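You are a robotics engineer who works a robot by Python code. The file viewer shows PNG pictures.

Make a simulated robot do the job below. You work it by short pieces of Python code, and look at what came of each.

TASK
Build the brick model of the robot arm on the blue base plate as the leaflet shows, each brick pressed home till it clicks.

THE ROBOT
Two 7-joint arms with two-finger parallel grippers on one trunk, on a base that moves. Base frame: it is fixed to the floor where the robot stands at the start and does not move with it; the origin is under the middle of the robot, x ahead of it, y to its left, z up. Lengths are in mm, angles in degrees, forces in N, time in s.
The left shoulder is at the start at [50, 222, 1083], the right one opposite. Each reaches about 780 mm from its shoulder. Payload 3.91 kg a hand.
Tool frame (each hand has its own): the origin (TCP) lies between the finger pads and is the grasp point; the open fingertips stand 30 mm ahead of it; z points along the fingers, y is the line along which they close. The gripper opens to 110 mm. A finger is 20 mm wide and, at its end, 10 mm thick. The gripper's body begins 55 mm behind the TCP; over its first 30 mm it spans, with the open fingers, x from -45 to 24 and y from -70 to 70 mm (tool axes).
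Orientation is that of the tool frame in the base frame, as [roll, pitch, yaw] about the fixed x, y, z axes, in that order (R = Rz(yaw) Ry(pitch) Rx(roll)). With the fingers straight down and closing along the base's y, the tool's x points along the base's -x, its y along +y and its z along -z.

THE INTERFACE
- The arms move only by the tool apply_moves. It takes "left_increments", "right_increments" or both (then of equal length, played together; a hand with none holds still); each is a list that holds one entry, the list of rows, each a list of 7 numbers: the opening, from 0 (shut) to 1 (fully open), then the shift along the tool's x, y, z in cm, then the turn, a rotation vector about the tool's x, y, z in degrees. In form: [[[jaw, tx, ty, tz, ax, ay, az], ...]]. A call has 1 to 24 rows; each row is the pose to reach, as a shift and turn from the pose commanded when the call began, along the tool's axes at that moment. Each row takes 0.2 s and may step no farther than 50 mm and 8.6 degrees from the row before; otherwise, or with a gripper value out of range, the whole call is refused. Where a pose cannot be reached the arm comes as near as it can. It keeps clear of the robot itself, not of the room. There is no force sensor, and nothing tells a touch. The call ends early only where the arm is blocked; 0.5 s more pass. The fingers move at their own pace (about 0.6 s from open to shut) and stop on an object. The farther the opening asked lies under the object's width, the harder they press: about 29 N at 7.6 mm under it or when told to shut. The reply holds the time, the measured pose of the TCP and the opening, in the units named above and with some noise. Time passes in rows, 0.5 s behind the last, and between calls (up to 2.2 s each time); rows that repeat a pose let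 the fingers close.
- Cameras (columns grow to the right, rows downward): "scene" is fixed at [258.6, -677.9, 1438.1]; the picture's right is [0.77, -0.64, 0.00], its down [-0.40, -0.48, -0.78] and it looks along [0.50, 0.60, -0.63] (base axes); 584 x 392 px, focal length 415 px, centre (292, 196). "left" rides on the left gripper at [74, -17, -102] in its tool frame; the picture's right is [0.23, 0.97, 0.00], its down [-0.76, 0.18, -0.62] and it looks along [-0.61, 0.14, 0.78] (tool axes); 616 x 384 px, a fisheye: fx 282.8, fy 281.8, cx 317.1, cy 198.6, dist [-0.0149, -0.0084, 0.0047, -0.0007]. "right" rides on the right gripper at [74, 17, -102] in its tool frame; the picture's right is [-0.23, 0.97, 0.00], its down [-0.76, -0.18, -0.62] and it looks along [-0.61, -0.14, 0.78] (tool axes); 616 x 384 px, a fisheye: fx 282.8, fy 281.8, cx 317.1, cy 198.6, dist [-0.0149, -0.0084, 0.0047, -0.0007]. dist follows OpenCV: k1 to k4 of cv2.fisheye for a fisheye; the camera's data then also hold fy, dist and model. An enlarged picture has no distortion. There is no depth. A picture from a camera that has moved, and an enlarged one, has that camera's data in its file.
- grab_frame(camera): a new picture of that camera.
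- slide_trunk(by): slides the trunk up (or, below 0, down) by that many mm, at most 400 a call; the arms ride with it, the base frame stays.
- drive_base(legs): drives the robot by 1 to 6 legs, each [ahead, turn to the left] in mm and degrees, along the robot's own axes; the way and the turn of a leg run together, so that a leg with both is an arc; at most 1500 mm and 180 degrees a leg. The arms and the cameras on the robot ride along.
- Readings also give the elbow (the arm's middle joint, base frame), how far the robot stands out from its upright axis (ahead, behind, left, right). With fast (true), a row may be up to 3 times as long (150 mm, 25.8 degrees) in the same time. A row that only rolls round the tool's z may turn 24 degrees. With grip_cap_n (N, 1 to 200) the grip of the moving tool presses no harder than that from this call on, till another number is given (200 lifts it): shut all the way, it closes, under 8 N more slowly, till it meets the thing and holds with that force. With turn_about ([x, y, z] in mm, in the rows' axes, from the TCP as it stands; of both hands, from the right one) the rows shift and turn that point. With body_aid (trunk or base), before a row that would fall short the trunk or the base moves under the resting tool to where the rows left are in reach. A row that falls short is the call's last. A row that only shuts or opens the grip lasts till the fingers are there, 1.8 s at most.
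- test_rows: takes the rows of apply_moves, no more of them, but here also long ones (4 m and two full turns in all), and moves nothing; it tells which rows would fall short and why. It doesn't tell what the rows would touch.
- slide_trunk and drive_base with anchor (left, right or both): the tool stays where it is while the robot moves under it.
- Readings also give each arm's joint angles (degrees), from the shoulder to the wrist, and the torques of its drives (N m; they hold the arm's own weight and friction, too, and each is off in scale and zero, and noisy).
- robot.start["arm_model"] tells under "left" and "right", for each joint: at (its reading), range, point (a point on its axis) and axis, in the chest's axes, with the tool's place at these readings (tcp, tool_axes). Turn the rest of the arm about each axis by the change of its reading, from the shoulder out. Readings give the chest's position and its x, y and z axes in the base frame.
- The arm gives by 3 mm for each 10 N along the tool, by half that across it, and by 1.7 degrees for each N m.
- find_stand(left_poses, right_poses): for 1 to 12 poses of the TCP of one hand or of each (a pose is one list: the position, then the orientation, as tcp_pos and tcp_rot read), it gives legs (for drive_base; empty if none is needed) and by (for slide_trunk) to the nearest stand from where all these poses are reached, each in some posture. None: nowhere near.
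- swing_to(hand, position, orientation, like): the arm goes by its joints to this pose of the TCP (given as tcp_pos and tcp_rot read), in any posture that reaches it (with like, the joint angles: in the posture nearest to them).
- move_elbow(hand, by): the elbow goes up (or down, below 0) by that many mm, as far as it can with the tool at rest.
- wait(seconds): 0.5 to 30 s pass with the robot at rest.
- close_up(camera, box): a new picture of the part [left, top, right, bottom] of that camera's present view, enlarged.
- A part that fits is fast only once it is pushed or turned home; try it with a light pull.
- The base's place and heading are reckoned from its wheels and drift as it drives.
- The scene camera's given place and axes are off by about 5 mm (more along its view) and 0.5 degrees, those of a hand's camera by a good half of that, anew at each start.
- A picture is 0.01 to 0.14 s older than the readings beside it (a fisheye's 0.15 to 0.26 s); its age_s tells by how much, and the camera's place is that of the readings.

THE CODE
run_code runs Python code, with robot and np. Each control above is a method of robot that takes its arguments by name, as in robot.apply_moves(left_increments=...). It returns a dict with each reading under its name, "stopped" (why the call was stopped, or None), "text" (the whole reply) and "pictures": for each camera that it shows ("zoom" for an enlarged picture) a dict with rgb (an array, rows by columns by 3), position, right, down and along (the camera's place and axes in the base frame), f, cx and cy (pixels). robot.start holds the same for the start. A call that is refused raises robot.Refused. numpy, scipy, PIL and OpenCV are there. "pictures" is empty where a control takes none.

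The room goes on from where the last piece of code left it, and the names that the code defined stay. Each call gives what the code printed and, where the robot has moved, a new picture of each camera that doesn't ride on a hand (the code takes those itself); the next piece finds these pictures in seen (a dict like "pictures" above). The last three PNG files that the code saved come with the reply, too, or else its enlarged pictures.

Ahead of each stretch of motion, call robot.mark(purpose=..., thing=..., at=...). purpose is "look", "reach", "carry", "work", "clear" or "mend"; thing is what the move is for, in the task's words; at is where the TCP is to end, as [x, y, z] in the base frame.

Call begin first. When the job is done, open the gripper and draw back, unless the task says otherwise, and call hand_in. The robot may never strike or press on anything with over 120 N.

Request:
begin()

```text
The code runs in /workdir/runs/start0.
time_s: 0.0
left_tcp_pos: [423.6, 193.7, 988.8]
left_tcp_rot: [180.0, 0.1, 180.0]
left_grip_width: 110.1
left_joint angles: [82.3, 43.3, -61.1, 105.4, 90.7, -114.2, 60.9]
left_joint torques: [9.19, -0.43, 7.54, 1.92, -0.08, -0.16, -0.21]
left_elbow: [278.3, 411.8, 1062.7]
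right_tcp_pos: [389.5, -105.1, 1010.3]
right_tcp_rot: [180.0, -0.1, 180.0]
right_grip_width: 110.1
right_joint angles: [91.9, 31.9, -69.3, 107.6, -81.5, 110.1, -102.5]
right_joint torques: [16.49, -0.12, 5.86, -0.15, 0.12, -0.06, -0.06]
right_elbow: [313.7, -364.8, 1099.1]
trunk travel left (down, up): [-325.0, 157.0]
robot x, y, heading: [1.6, -2.3, -0.1]
stands out: [470.0, 293.0, 485.0, 430.0]
chest position: [-0.5, 0.5, 1082.8]
chest axes: [[1.0, 0.0, 0.0], [0.0, 1.0, 0.0], [0.0, 0.0, 1.0]]
at 0 s; pictures: scene
```

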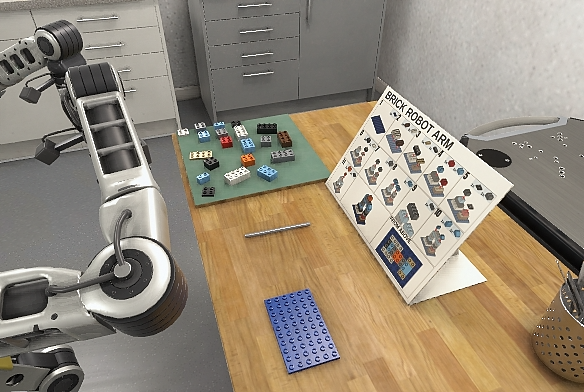

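```python
import cv2, os
from PIL import Image
print(robot.start.keys())
print(robot.start['arm_model'])
def save(p,name,scale=1):
    im=Image.fromarray(p['rgb'] if isinstance(p,dict) else p)
    if scale!=1: im=im.resize((int(im.width*scale),int(im.height*scale)),Image.LANCZOS)
    im.save(name)
r=robot.close_up(camera='scene',box=[320,80,520,310])
print(r['text']); z=r['pictures']['zoom']; print({k:(v if k!='rgb' else v.shape) for k,v in z.items()})
save(z,'a.png')
r=robot.grab_frame(camera='left'); save(r['pictures']['left'],'l.png',1.5)
print({k:(v if k!='rgb' else v.shape) for k,v in r['pictures']['left'].items()})
r=robot.grab_frame(camera='right'); save(r['pictures']['right'],'r.png',1.5)
```

```text
dict_keys(['stopped', 'text', 'time_s', 'left_tcp_pos', 'left_tcp_rot', 'left_grip_width', 'left_joint angles', 'left_joint torques', 'left_elbow', 'right_tcp_pos', 'right_tcp_rot', 'right_grip_width', 'right_joint angles', 'right_joint torques', 'right_elbow', 'trunk travel left (down, up)', 'robot x, y, heading', 'stands out', 'chest position', 'chest axes', 'pictures', 'arm_model'])
{'left': {'at': [82.28, 43.26, -61.1, 105.38, 90.73, -114.2, 60.87], 'range': [[-66.0, 170.0], [-23.0, 147.0], [-147.0, 147.0], [2.0, 144.0], [-164.0, 164.0], [-115.0, 115.0], [-172.0, 172.0]], 'point': [[50.0, 157.8, 0.0], [50.0, 222.2, 0.0], [114.4, 283.4, -8.7], [278.0, 413.4, -21.1], [336.3, 349.9, 16.9], [423.4, 193.9, 97.2], [423.3, 193.9, 42.2]], 'axis': [[0.0, -1.0, 0.0], [0.1343, 0.0, 0.9909], [-0.7217, -0.6853, 0.0978], [0.2106, -0.352, -0.912], [-0.4444, 0.7965, -0.41], [-0.8734, -0.4871, 0.0003], [0.0002, 0.0003, 1.0]], 'slides': [False, False, False, False, False, False, False], 'tcp': [423.3, 193.8, -92.8], 'tool_axes': [[-1.0, -0.0003, 0.0002], [-0.0003, 1.0, -0.0003],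 [-0.0002, -0.0003, -1.0]]}, 'right': {'at': [91.91, 31.91, -69.35, 107.64, -81.49, 110.06, -102.46], 'range': [[-66.0, 170.0], [-23.0, 147.0], [-147.0, 147.0], [2.0, 144.0], [-164.0, 164.0], [-115.0, 115.0], [-172.0, 172.0]], 'point': [[50.0, -157.8, 0.0], [50.0, -222.2, 0.0], [125.7, -269.4, 2.5], [312.1, -363.6, 15.8], [349.9, -284.4, 50.2], [389.6, -104.8, 117.4], [389.6, -104.8, 62.4]], 'axis': [[0.0, -1.0, 0.0], [0.0334, 0.0, -0.9994], [0.8484, -0.5285, 0.0283], [-0.2175, -0.2994, 0.929], [0.2028, 0.9172, 0.343], [-0.9764, 0.2158, 0.0001], [-0.0001, 0.0001, -1.0]], 'slides': [False, False, False, False, False, False, False], 'tcp': [389.6, -104.7, -72.6], 'tool_axes': [[-1.0, 0.0, 0.0001], [0.0, 1.0, 0.0001], [-0.0001, 0.0001, -1.0]]}}
1.70 times; it has an f, cx and cy of its own
{'position': array([ 258.6, -677.9, 1438.1]), 'right': array([ 0.7708, -0.6371,  0.    ]), 'down': array([-0.399 , -0.4827, -0.7796]), 'along': array([ 0.4967,  0.6009, -0.6263]), 'f': 707.3, 'cx': 86.3, 'cy': 197.7, 'age_s': 0.032, 'rgb': (392, 584, 3)}
{'position': array([ 351.3,  177.6, 1092.6]), 'right': array([-2.275e-01,  9.738e-01, -3.000e-04]), 'down': array([0.7624, 0.1783, 0.6221]), 'along': array([ 0.6059,  0.1413, -0.7829]), 'f': 282.8, 'cx': 317.1, 'cy': 198.6, 'fy': 281.8, 'dist': array([-0.0149, -0.0084,  0.0047, -0.0007]), 'model': 'fisheye', 'age_s': 0.175, 'rgb': (384, 616, 3)}
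at 0 s; pictures: a.png, l.png, r.png
```

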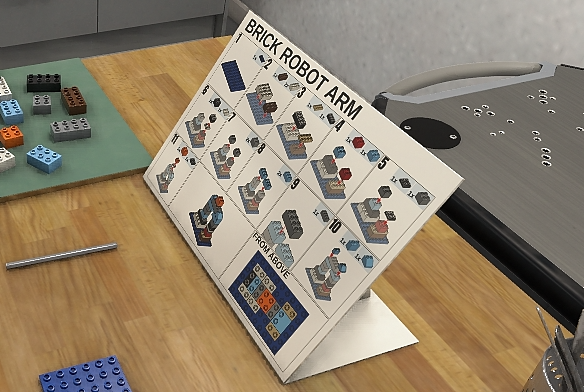

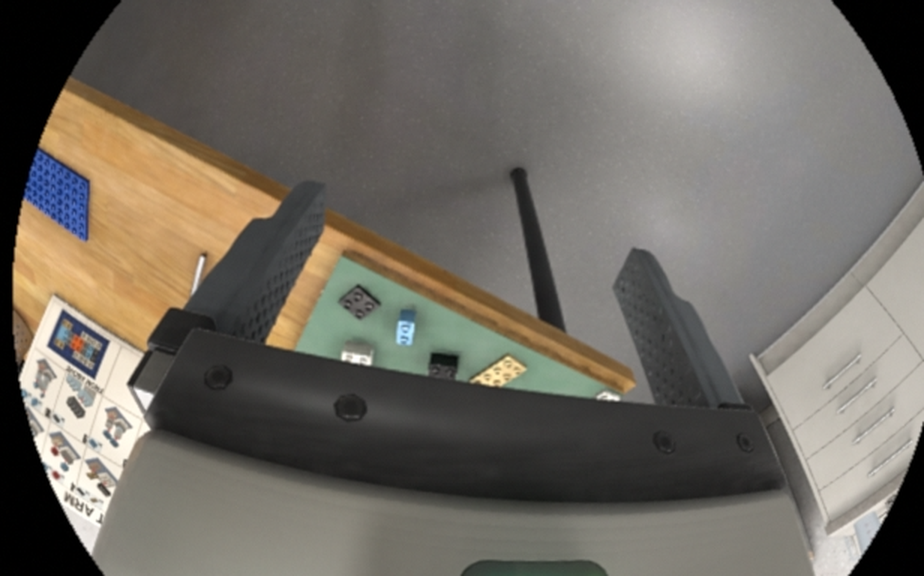

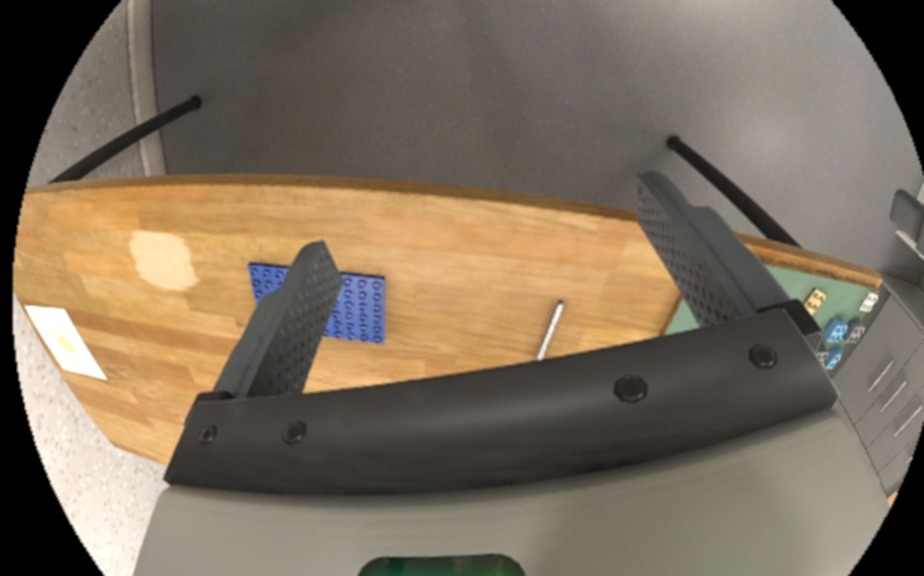

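```python
S=robot.start['pictures']['scene']
def camR(p): return np.array([p['right'],p['down'],p['along']])
def mosaic(box,k=6):
    # stitched virtual picture of the scene cam at k times
    l,t,rr,b=box
    W=int((rr-l)*k);H=int((b-t)*k)
    acc=np.zeros((H,W,3));wt=np.zeros((H,W))
    w=584/k;h=392/k
    xs=np.linspace(l,max(l,rr-w),max(1,int(np.ceil((rr-l-w)/(w*0.85)))+1))
    ys=np.linspace(t,max(t,b-h),max(1,int(np.ceil((b-t-h)/(h*0.85)))+1))
    for x in xs:
        for y in ys:
            z=robot.close_up(camera='scene',box=[float(x),float(y),float(x+w),float(y+h)])['pictures']['zoom']
            s=z['f']/S['f']
            # scene u = cx+ (uz-cxz)/s
            U,V=np.meshgrid(l+np.arange(W)/k,t+np.arange(H)/k)
            mu=((U-S['cx'])*s+z['cx']).astype(np.float32);mv=((V-S['cy'])*s+z['cy']).astype(np.float32)
            im=cv2.remap(z['rgb'],mu,mv,cv2.INTER_CUBIC)
            ww=np.clip(np.minimum(np.minimum(mu,582-mu),np.minimum(mv,390-mv)),0,20)
            acc+=im*ww[...,None];wt+=ww
    return np.clip(acc/np.maximum(wt,1e-6)[...,None],0,255).astype(np.uint8)
M=mosaic([320,80,520,310])
save(M,'a.png')
print(S['f'],S['cx'],S['cy'])
```

```text
415.0 292.0 196.0
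at 0 s; pictures: a.png
```

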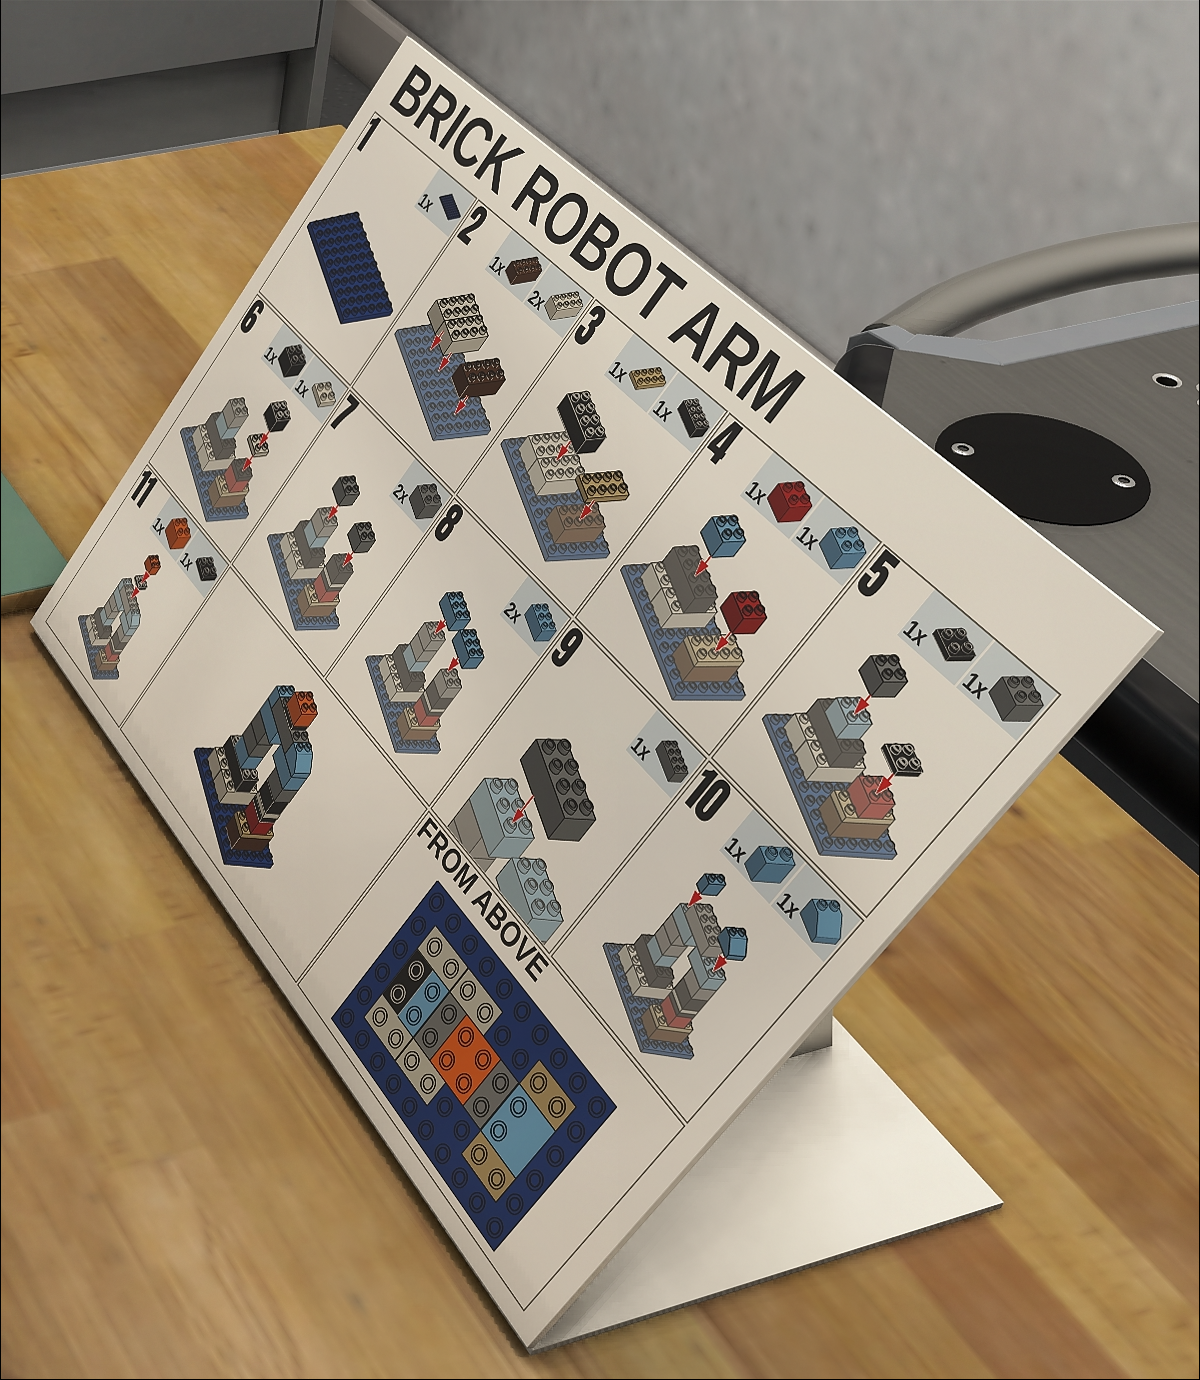

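```python
Ms=[mosaic([320,80,520,310]).astype(float) for i in range(3)]
M=(np.mean(Ms+[M.astype(float)],0)).astype(np.uint8)
src=np.float32([[408,37],[1160,630],[526,1346],[32,625]])
# aspect
K=np.array([[415*6,0,(292-320)*6],[0,415*6,(196-80)*6],[0,0,1]])
Hh=cv2.getPerspectiveTransform(np.float32([[0,0],[1,0],[1,1],[0,1]]),src)
A=np.linalg.inv(K)@Hh
print(np.linalg.norm(A[:,0])/np.linalg.norm(A[:,1]))
asp=np.linalg.norm(A[:,0])/np.linalg.norm(A[:,1])
Wd=3000;Hd=int(Wd/asp)
Hm=cv2.getPerspectiveTransform(src,np.float32([[0,0],[Wd,0],[Wd,Hd],[0,Hd]]))
LF=cv2.warpPerspective(M,Hm,(Wd,Hd),flags=cv2.INTER_CUBIC)
print(LF.shape)
save(LF,'a.png',0.55)
save(LF[200:900,:1900],'b.png')
save(LF[200:900,1200:],'c.png')
```

```text
1.3899104512004286
(2158, 3000, 3)
at 0 s; pictures: a.png, b.png, c.png
```

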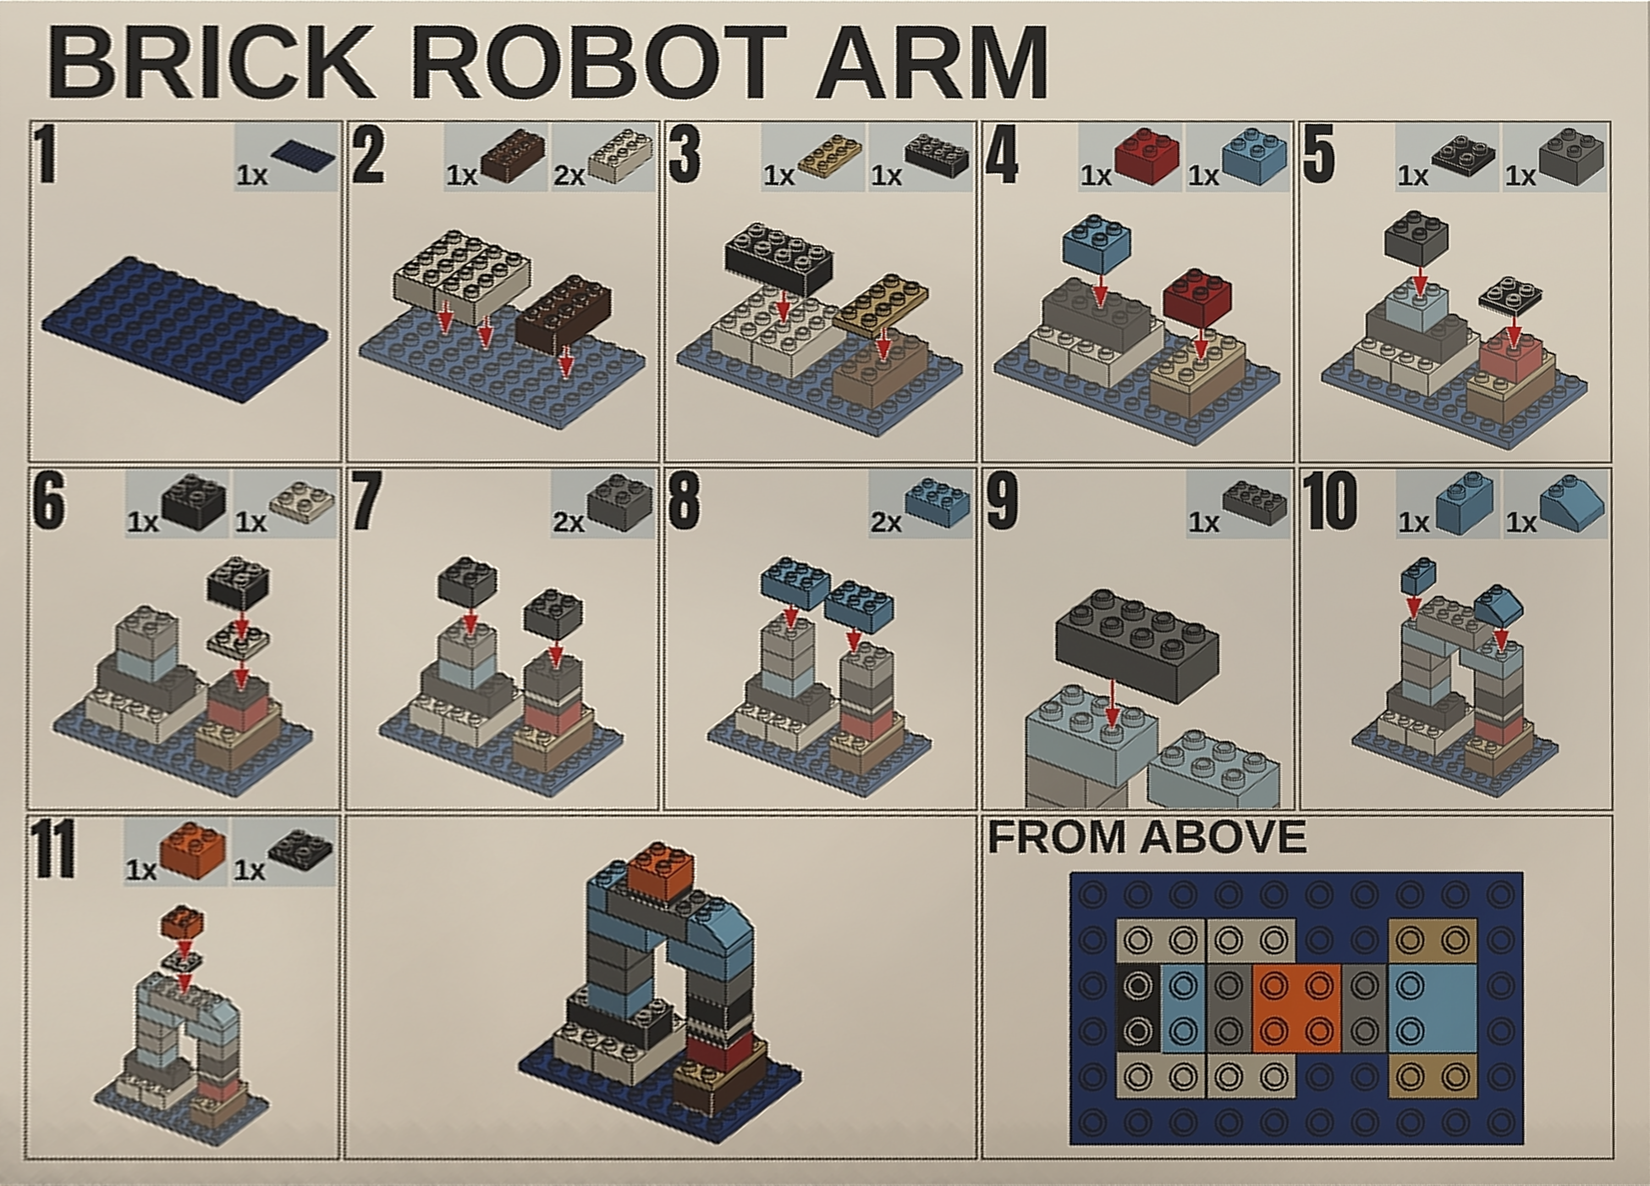

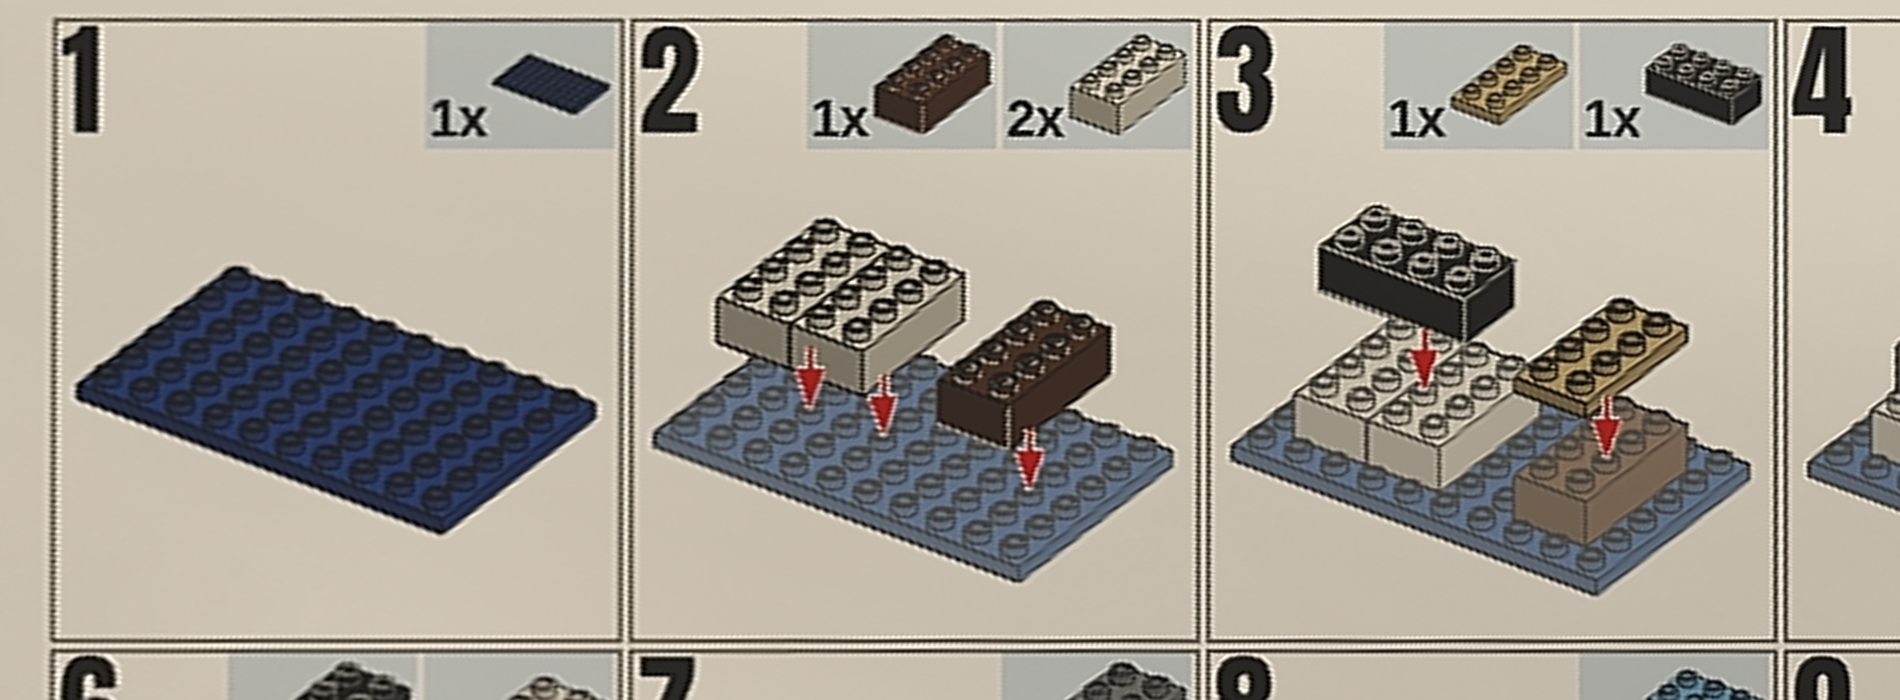

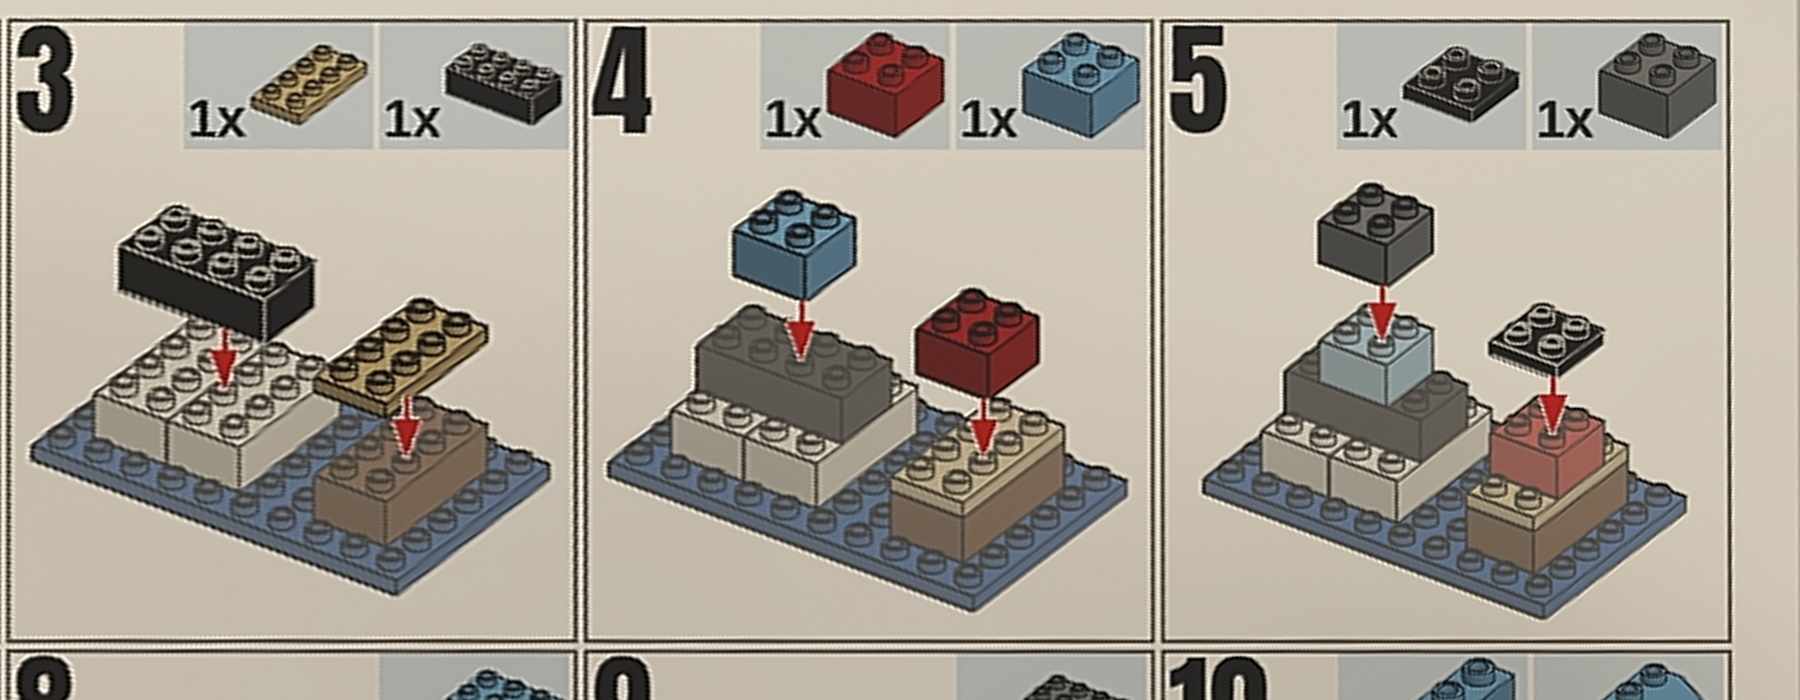

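```python
save(LF[830:1500,:1800],'a.png')
save(LF[830:1500,1200:],'b.png')
save(LF[1470:2140,:1800],'c.png')
```

```text
at 0 s; pictures: a.png, b.png, c.png
```

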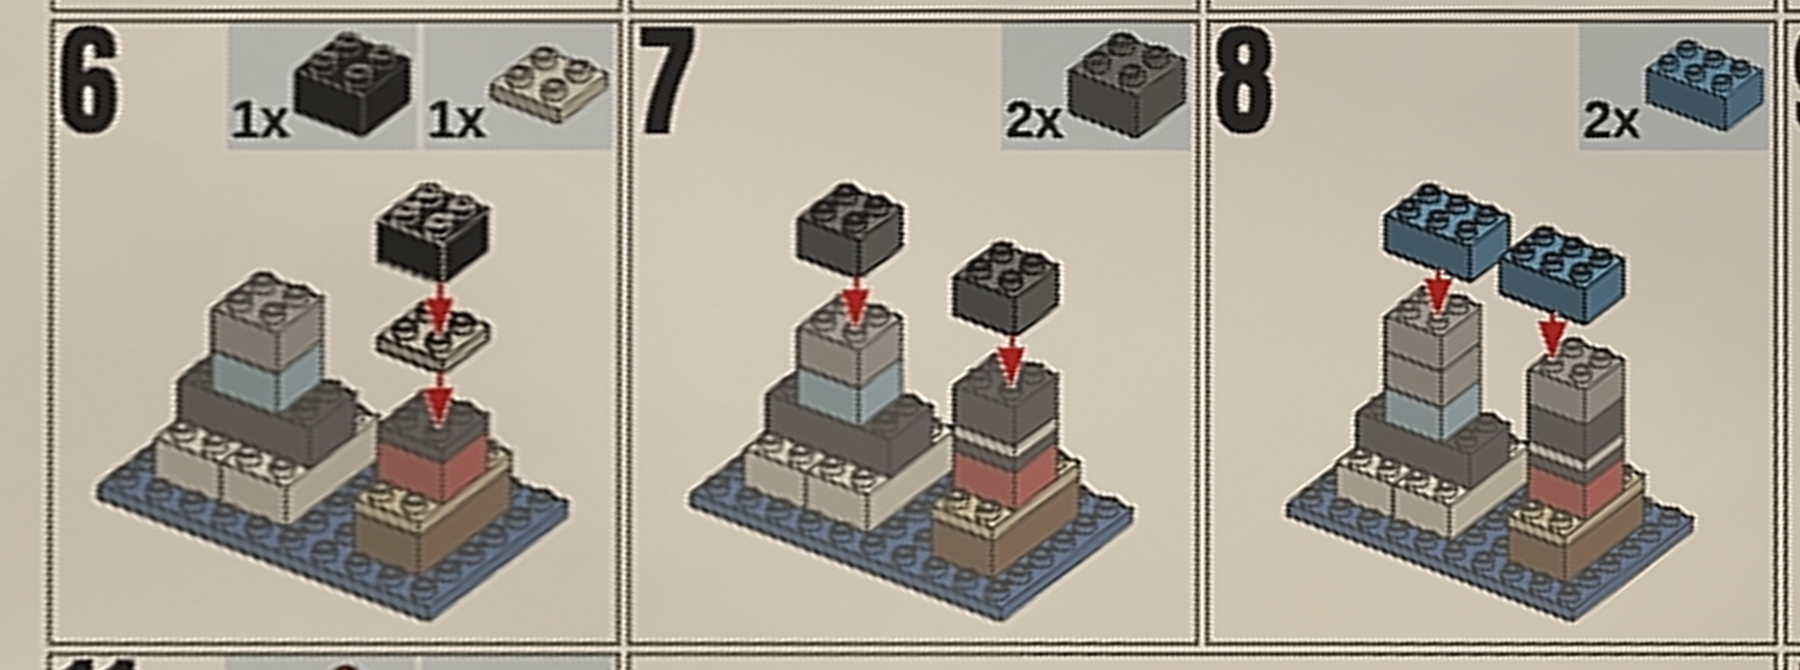

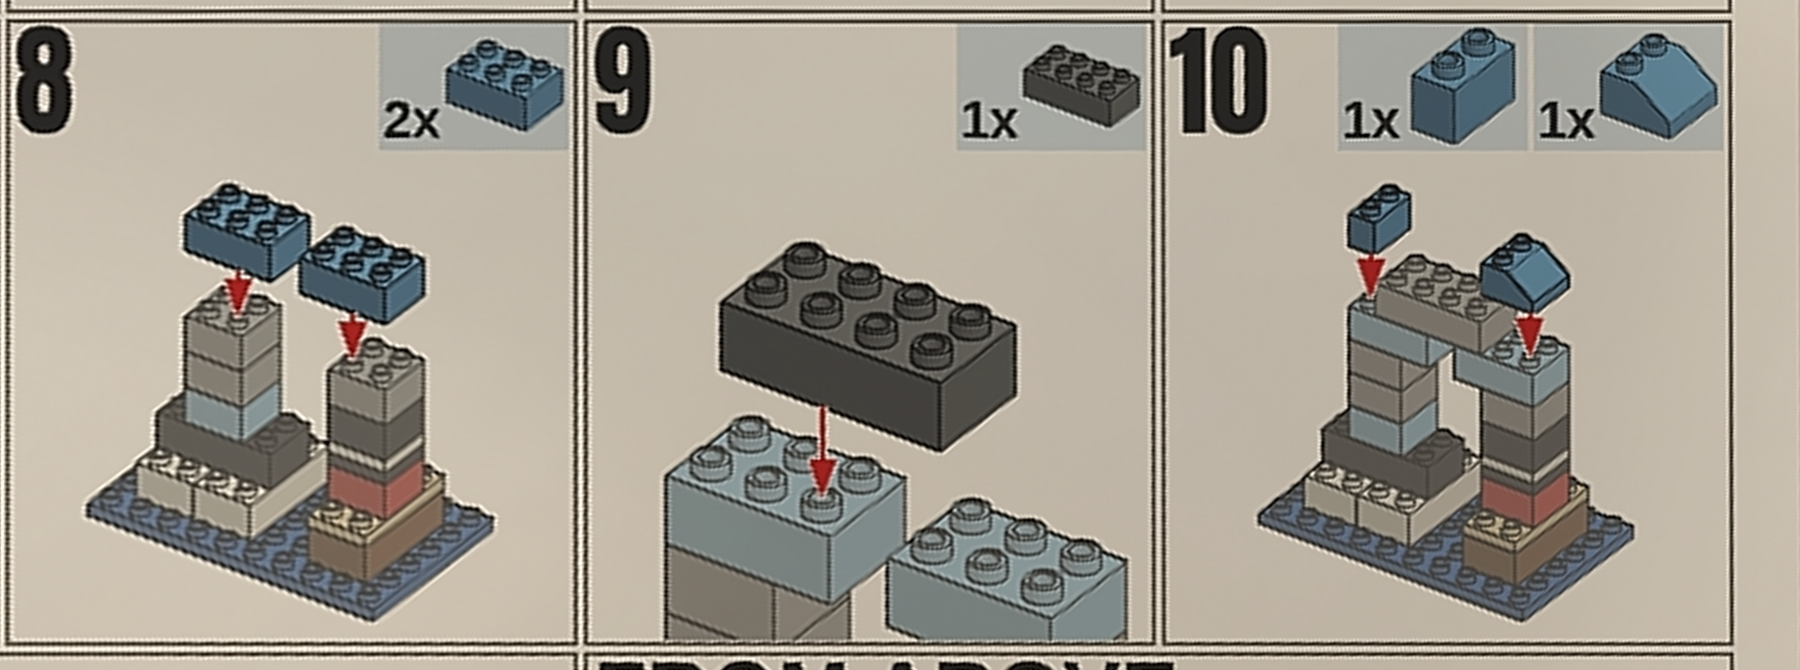

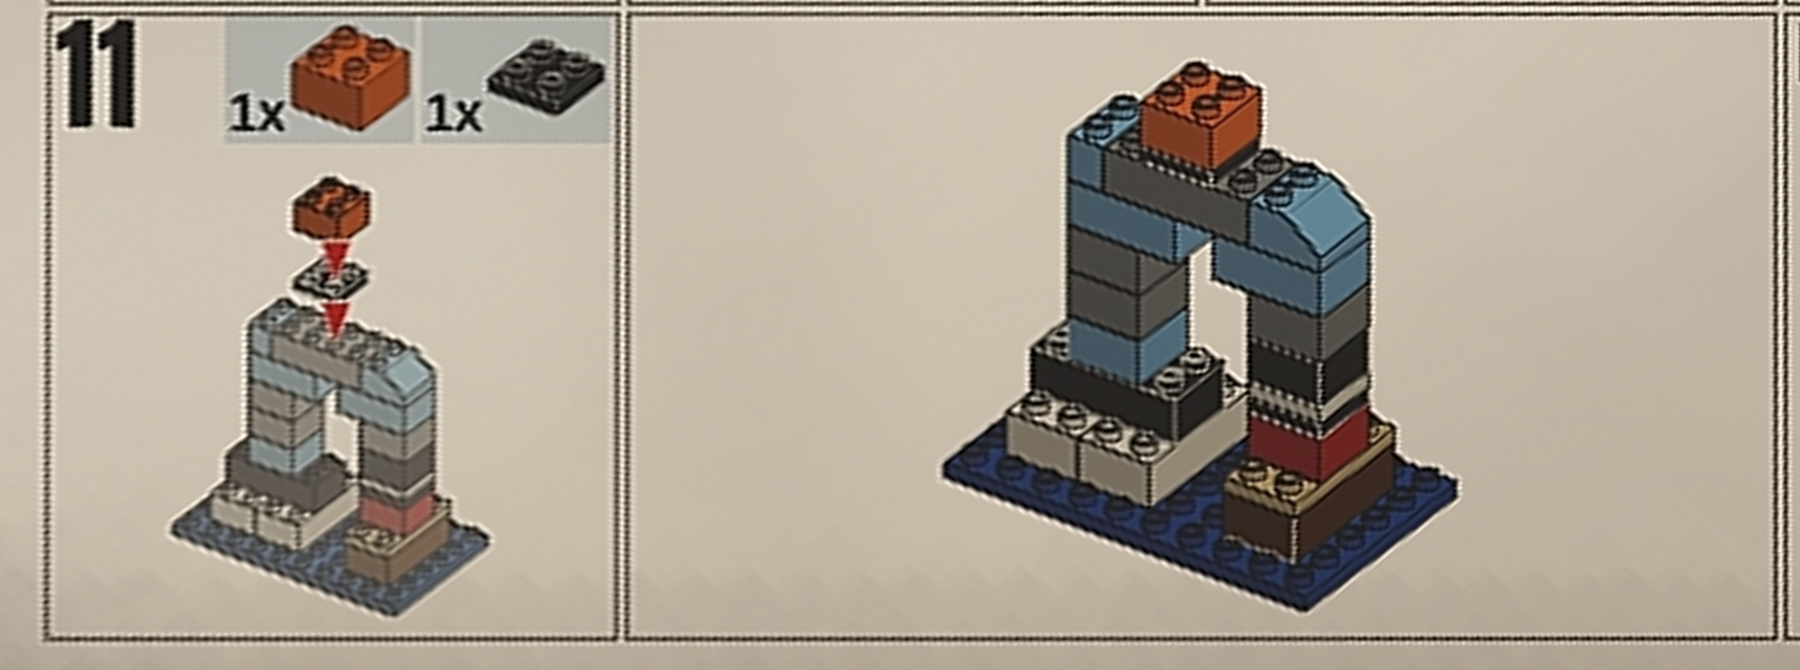

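```python
BM=np.mean([mosaic([168,105,335,212]).astype(float) for i in range(3)],0).astype(np.uint8)
save(BM,'a.png',1.7)
PM=np.mean([mosaic([250,280,350,382]).astype(float) for i in range(3)],0).astype(np.uint8)
save(PM,'b.png',1.7)
```

```text
at 0 s; pictures: a.png, b.png
```

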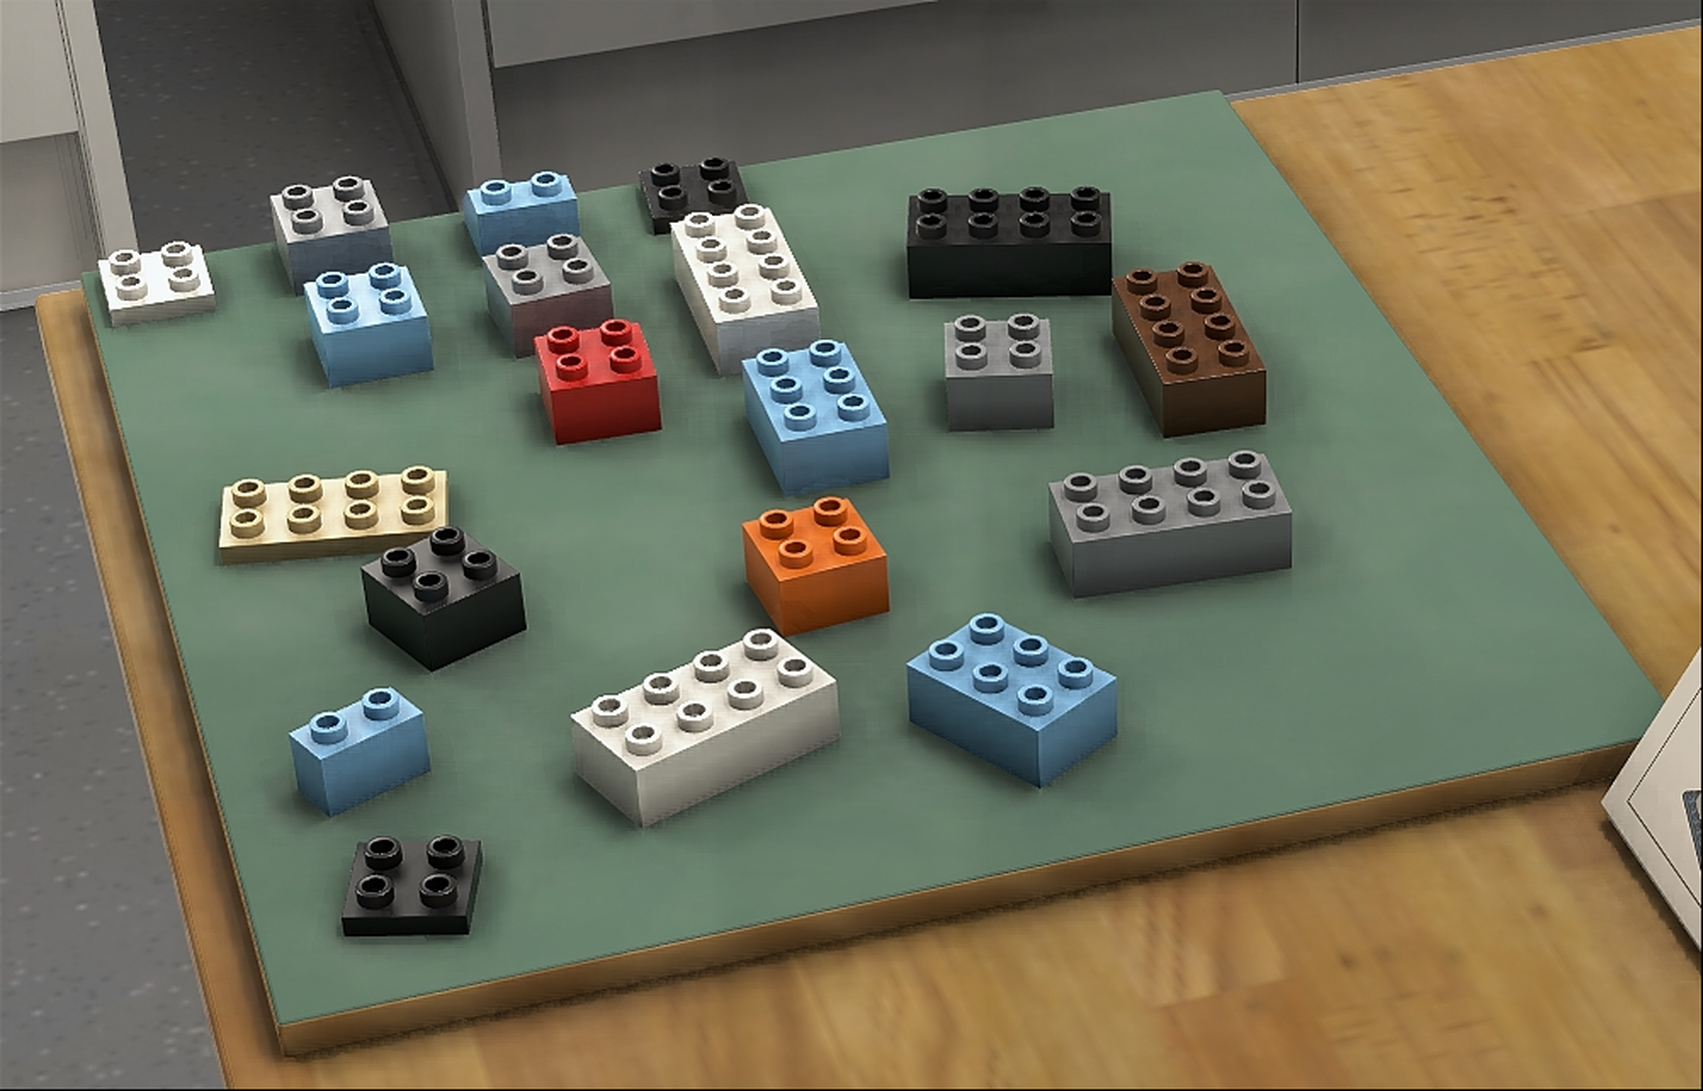

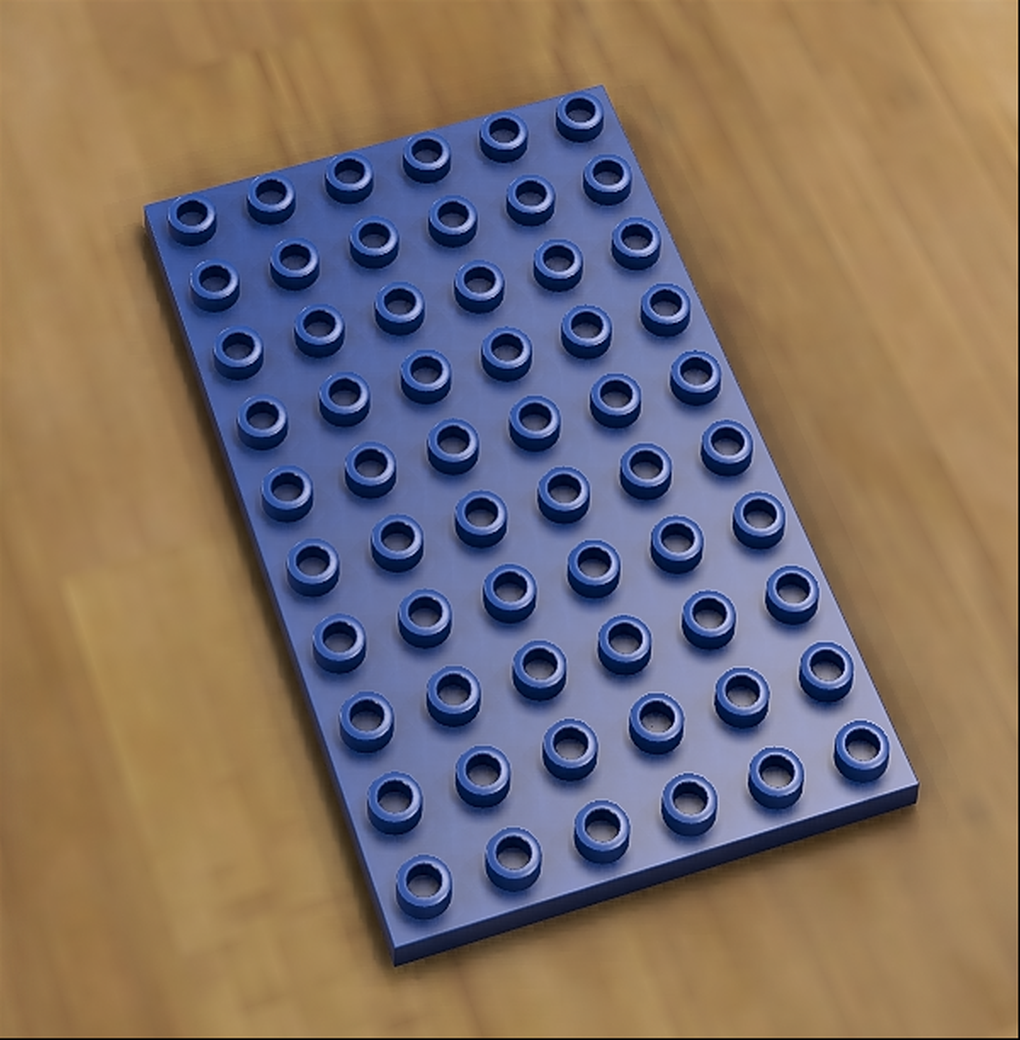

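```python
from scipy.optimize import least_squares
from scipy.spatial.transform import Rotation as Rot
def ray(p,u,v):
    R=camR(p)
    x=(u-p['cx'])/p['f'];y=(v-p['cy'])/p.get('fy',p['f'])
    if p.get('model')=='fisheye':
        q=cv2.fisheye.undistortPoints(np.array([[[x,y]]],float),np.eye(3),np.array(p['dist']))[0,0];x,y=q
    d=R.T@np.array([x,y,1.]);return d/np.linalg.norm(d)
def proj(p,X):
    X=np.atleast_2d(X).astype(float);c=(X-p['position'])@camR(p).T
    if p.get('model')=='fisheye':
        r=np.hypot(c[:,0],c[:,1]);th=np.arctan2(r,c[:,2]);k=p['dist']
        td=th*(1+k[0]*th**2+k[1]*th**4+k[2]*th**6+k[3]*th**8)
        return np.c_[p['cx']+p['f']*td*c[:,0]/r,p['cy']+p['fy']*td*c[:,1]/r]
    return np.c_[p['cx']+p['f']*c[:,0]/c[:,2],p['cy']+p.get('fy',p['f'])*c[:,1]/c[:,2]]
def hit(p,u,v,z):
    d=ray(p,u,v);return p['position']+d*(z-p['position'][2])/d[2]
def mcam(box,k=6):
    q={kk:S[kk] for kk in('position','right','down','along')};q['f']=415*k;q['cx']=(292-box[0])*k;q['cy']=(196-box[1])*k;return q
pc=mcam([250,280],6*1.7);bc=mcam([168,105],6*1.7)
# plate stud tops
pts={(0,0):(191,214),(0,5):(579,111),(9,0):(424,880),(9,5):(862,745),(4,0):(287,487),(4,5):(696,372),(0,2):(349,173),(9,2):(602,825)}
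def res(x,pitch=16):
    R=Rot.from_euler('z',x[3],degrees=True).as_matrix()
    return np.concatenate([proj(pc,x[:3]+R@np.array([(j-2.5)*pitch,-(i-4.5)*pitch,0]))[0]-uv for (i,j),uv in pts.items()])
s=least_squares(res,[450,-300,760,0]);print(s.x,s.fun.round(1))
zt=s.x[2]
for n,uv in dict(c1=(283,1025),c2=(83,272),c3=(1220,90),c4=(1660,735)).items(): print(n,hit(bc,*uv,zt).round())
for n,uv in dict(e1=(38,298),e2=(230,1088)).items(): print(n,hit(bc,*uv,zt-10).round())
for uv in [(233,392),(190,200),(245,236),(310,225),(408,304),(325,184),(487,280),(560,370)]: print(uv,hit(S,*uv,zt-10).round())
r=robot.close_up(camera='right',box=[150,150,290,245]);zr=r['pictures']['zoom'];print(r['text']);print({k:(v if k!='rgb' else v.shape) for k,v in zr.items()})
save(zr,'a.png',2)
r=robot.close_up(camera='left',box=[200,160,430,290]);zl=r['pictures']['zoom'];save(zl,'b.png',2)
```

```text
[ 559.54851089 -336.76300695  761.17949122  -21.2986245 ] [ 0.9  0.5  0.5 -0.4 -0.2  0.9 -0.5 -0.9  0.1  1.  -0.5 -0.9  0.1 -0.7
 -0.2  0.3]
c1 [583.  97. 761.]
c2 [718. 465. 761.]
c3 [1073.  331.  761.]
c4 [931. -32. 761.]
e1 [707. 476. 751.]
e2 [566.  96. 751.]
(233, 392) [ 396. -358.  751.]
(190, 200) [587. 138. 751.]
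(245, 236) [622. -64. 751.]
(310, 225) [ 765. -133.  751.]
(408, 304) [ 763. -432.  751.]
(325, 184) [907. -36. 751.]
(487, 280) [ 940. -499.  751.]
(560, 370) [ 855. -687.  751.]
3.70 times; it has an f, cx and cy of its own
{'position': array([ 316.5,  -88.7, 1113.4]), 'right': array([0.2265, 0.974 , 0.    ]), 'down': array([ 0.7622, -0.1773,  0.6227]), 'along': array([ 0.6065, -0.141 , -0.7825]), 'f': 1046.2, 'cx': 716.2, 'cy': 312.8, 'age_s': 0.254, 'rgb': (616, 616, 3)}
at 0 s; pictures: a.png, b.png
```

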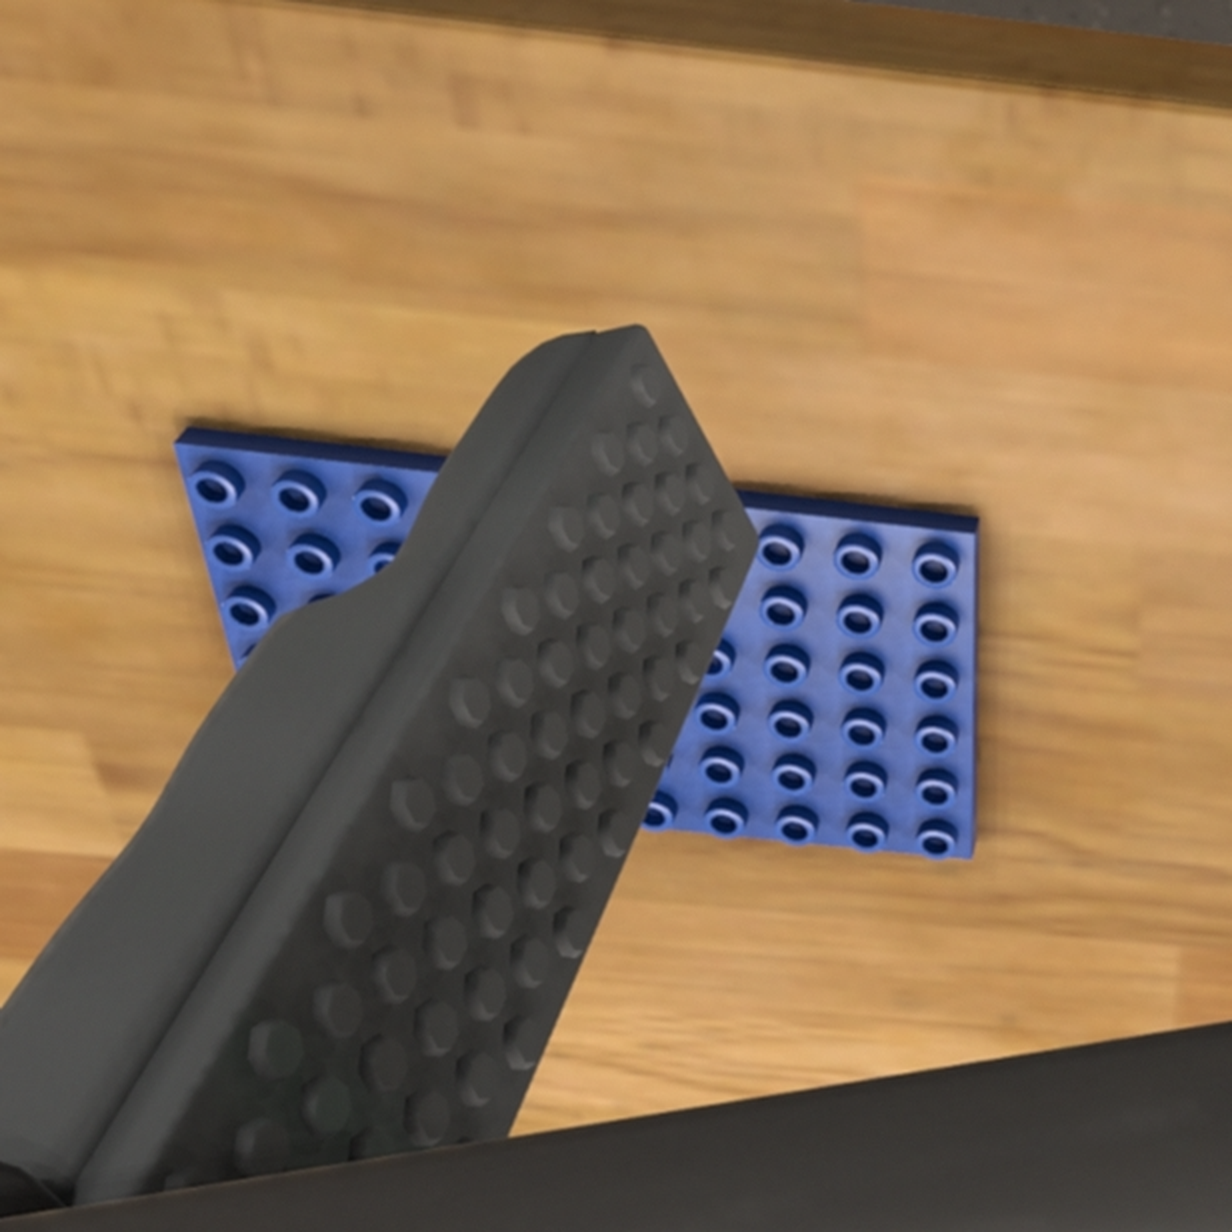

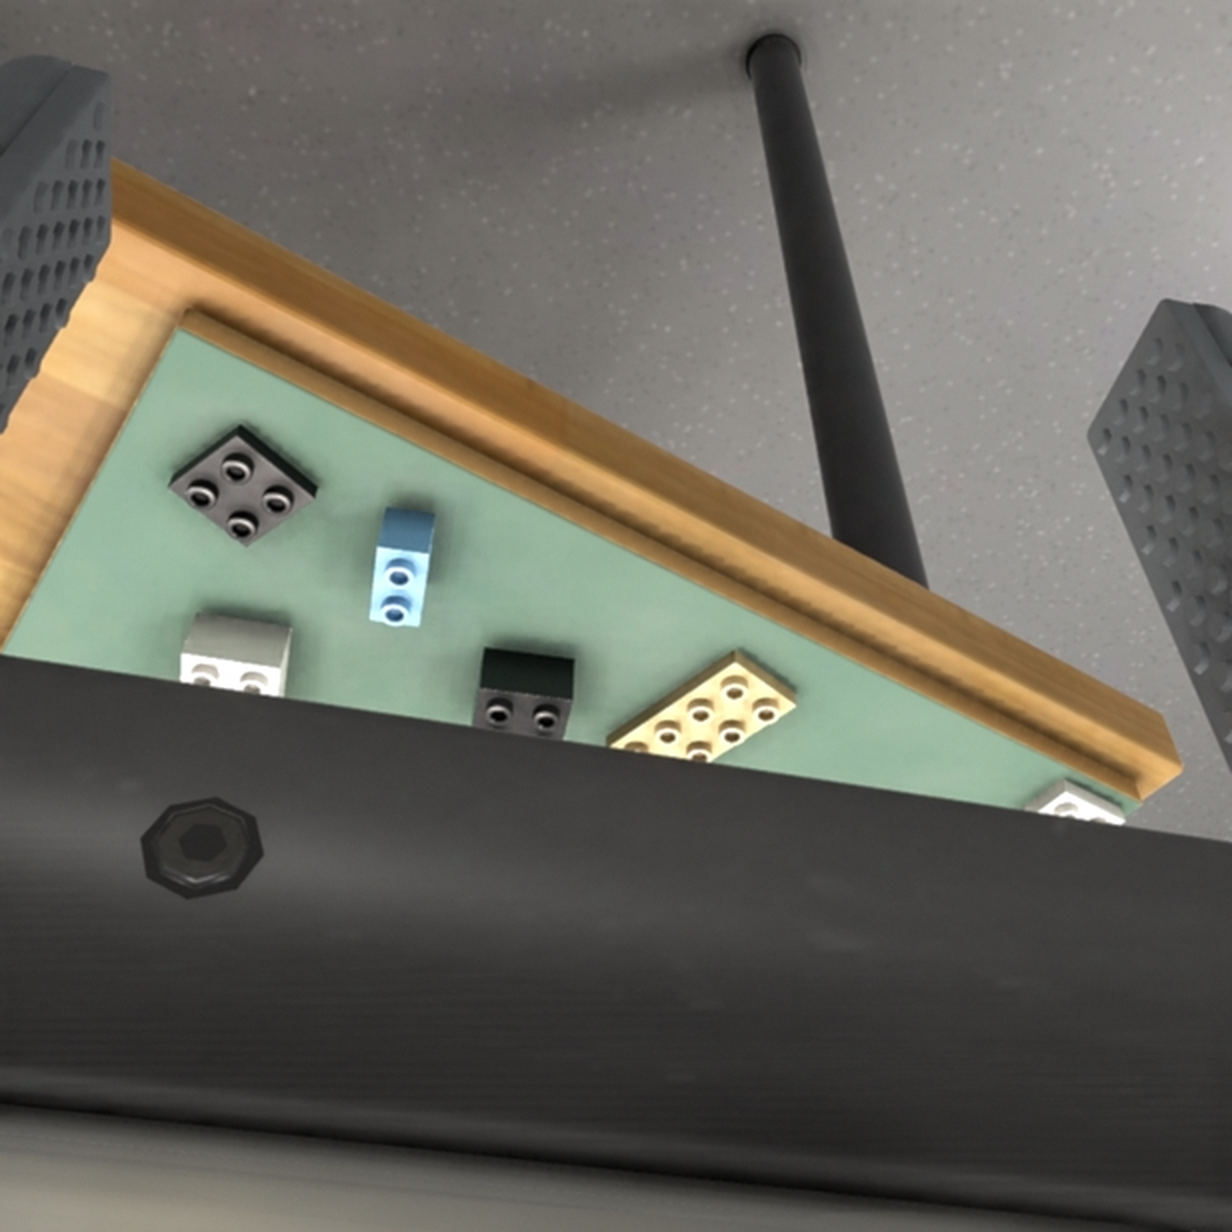

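```python
def tri(rs):
    A=np.zeros((3,3));b=np.zeros(3)
    for p,uv in rs:
        d=ray(p,*uv);Mx=np.eye(3)-np.outer(d,d);A+=Mx;b+=Mx@p['position']
    X=np.linalg.solve(A,b)
    return X,[np.linalg.norm(np.cross(X-p['position'],ray(p,*uv))) for p,uv in rs]
P={}
for k,uv in {(0,0):(935,568),(9,0):(216,488),(0,5):(935,838)}.items():
    P[k],e=tri([(pc,pts[k]),(zr,np.array(uv)/2)]);print(k,P[k].round(1),np.round(e,1))
print(np.linalg.norm(P[0,0]-P[9,0])/9,np.linalg.norm(P[0,0]-P[0,5])/5)
for a,b in [((383,848),(278,500)),((374,885),(236,467)),((327,722),(398,574)),((246,518),(734,688)),((283,1025),(180,328)),((83,272),(1140,802))]:
    X,e=tri([(bc,a),(zl,np.array(b)/2)]);print(X.round(1),np.round(e,1))
```

```text
(0, 0) [ 551.3 -252.2  757.8] [1.4 1.4]
(9, 0) [ 498.2 -387.9  758.9] [1.1 1.1]
(0, 5) [ 626.1 -281.6  758. ] [1.4 1.4]
16.202493201007925 16.06751267417654
[635.  133.9 770.6] [1.1 1.1]
[624.7 120.9 771.2] [0.8 0.8]
[643.5 173.6 784.8] [1.2 1.2]
[682.7 292.  772.1] [0.9 0.9]
[585.7 100.4 759.5] [1.6 1.6]
[717.7 462.6 763.5] [0.8 0.8]
at 0 s; pictures: none, as the robot has not moved
```

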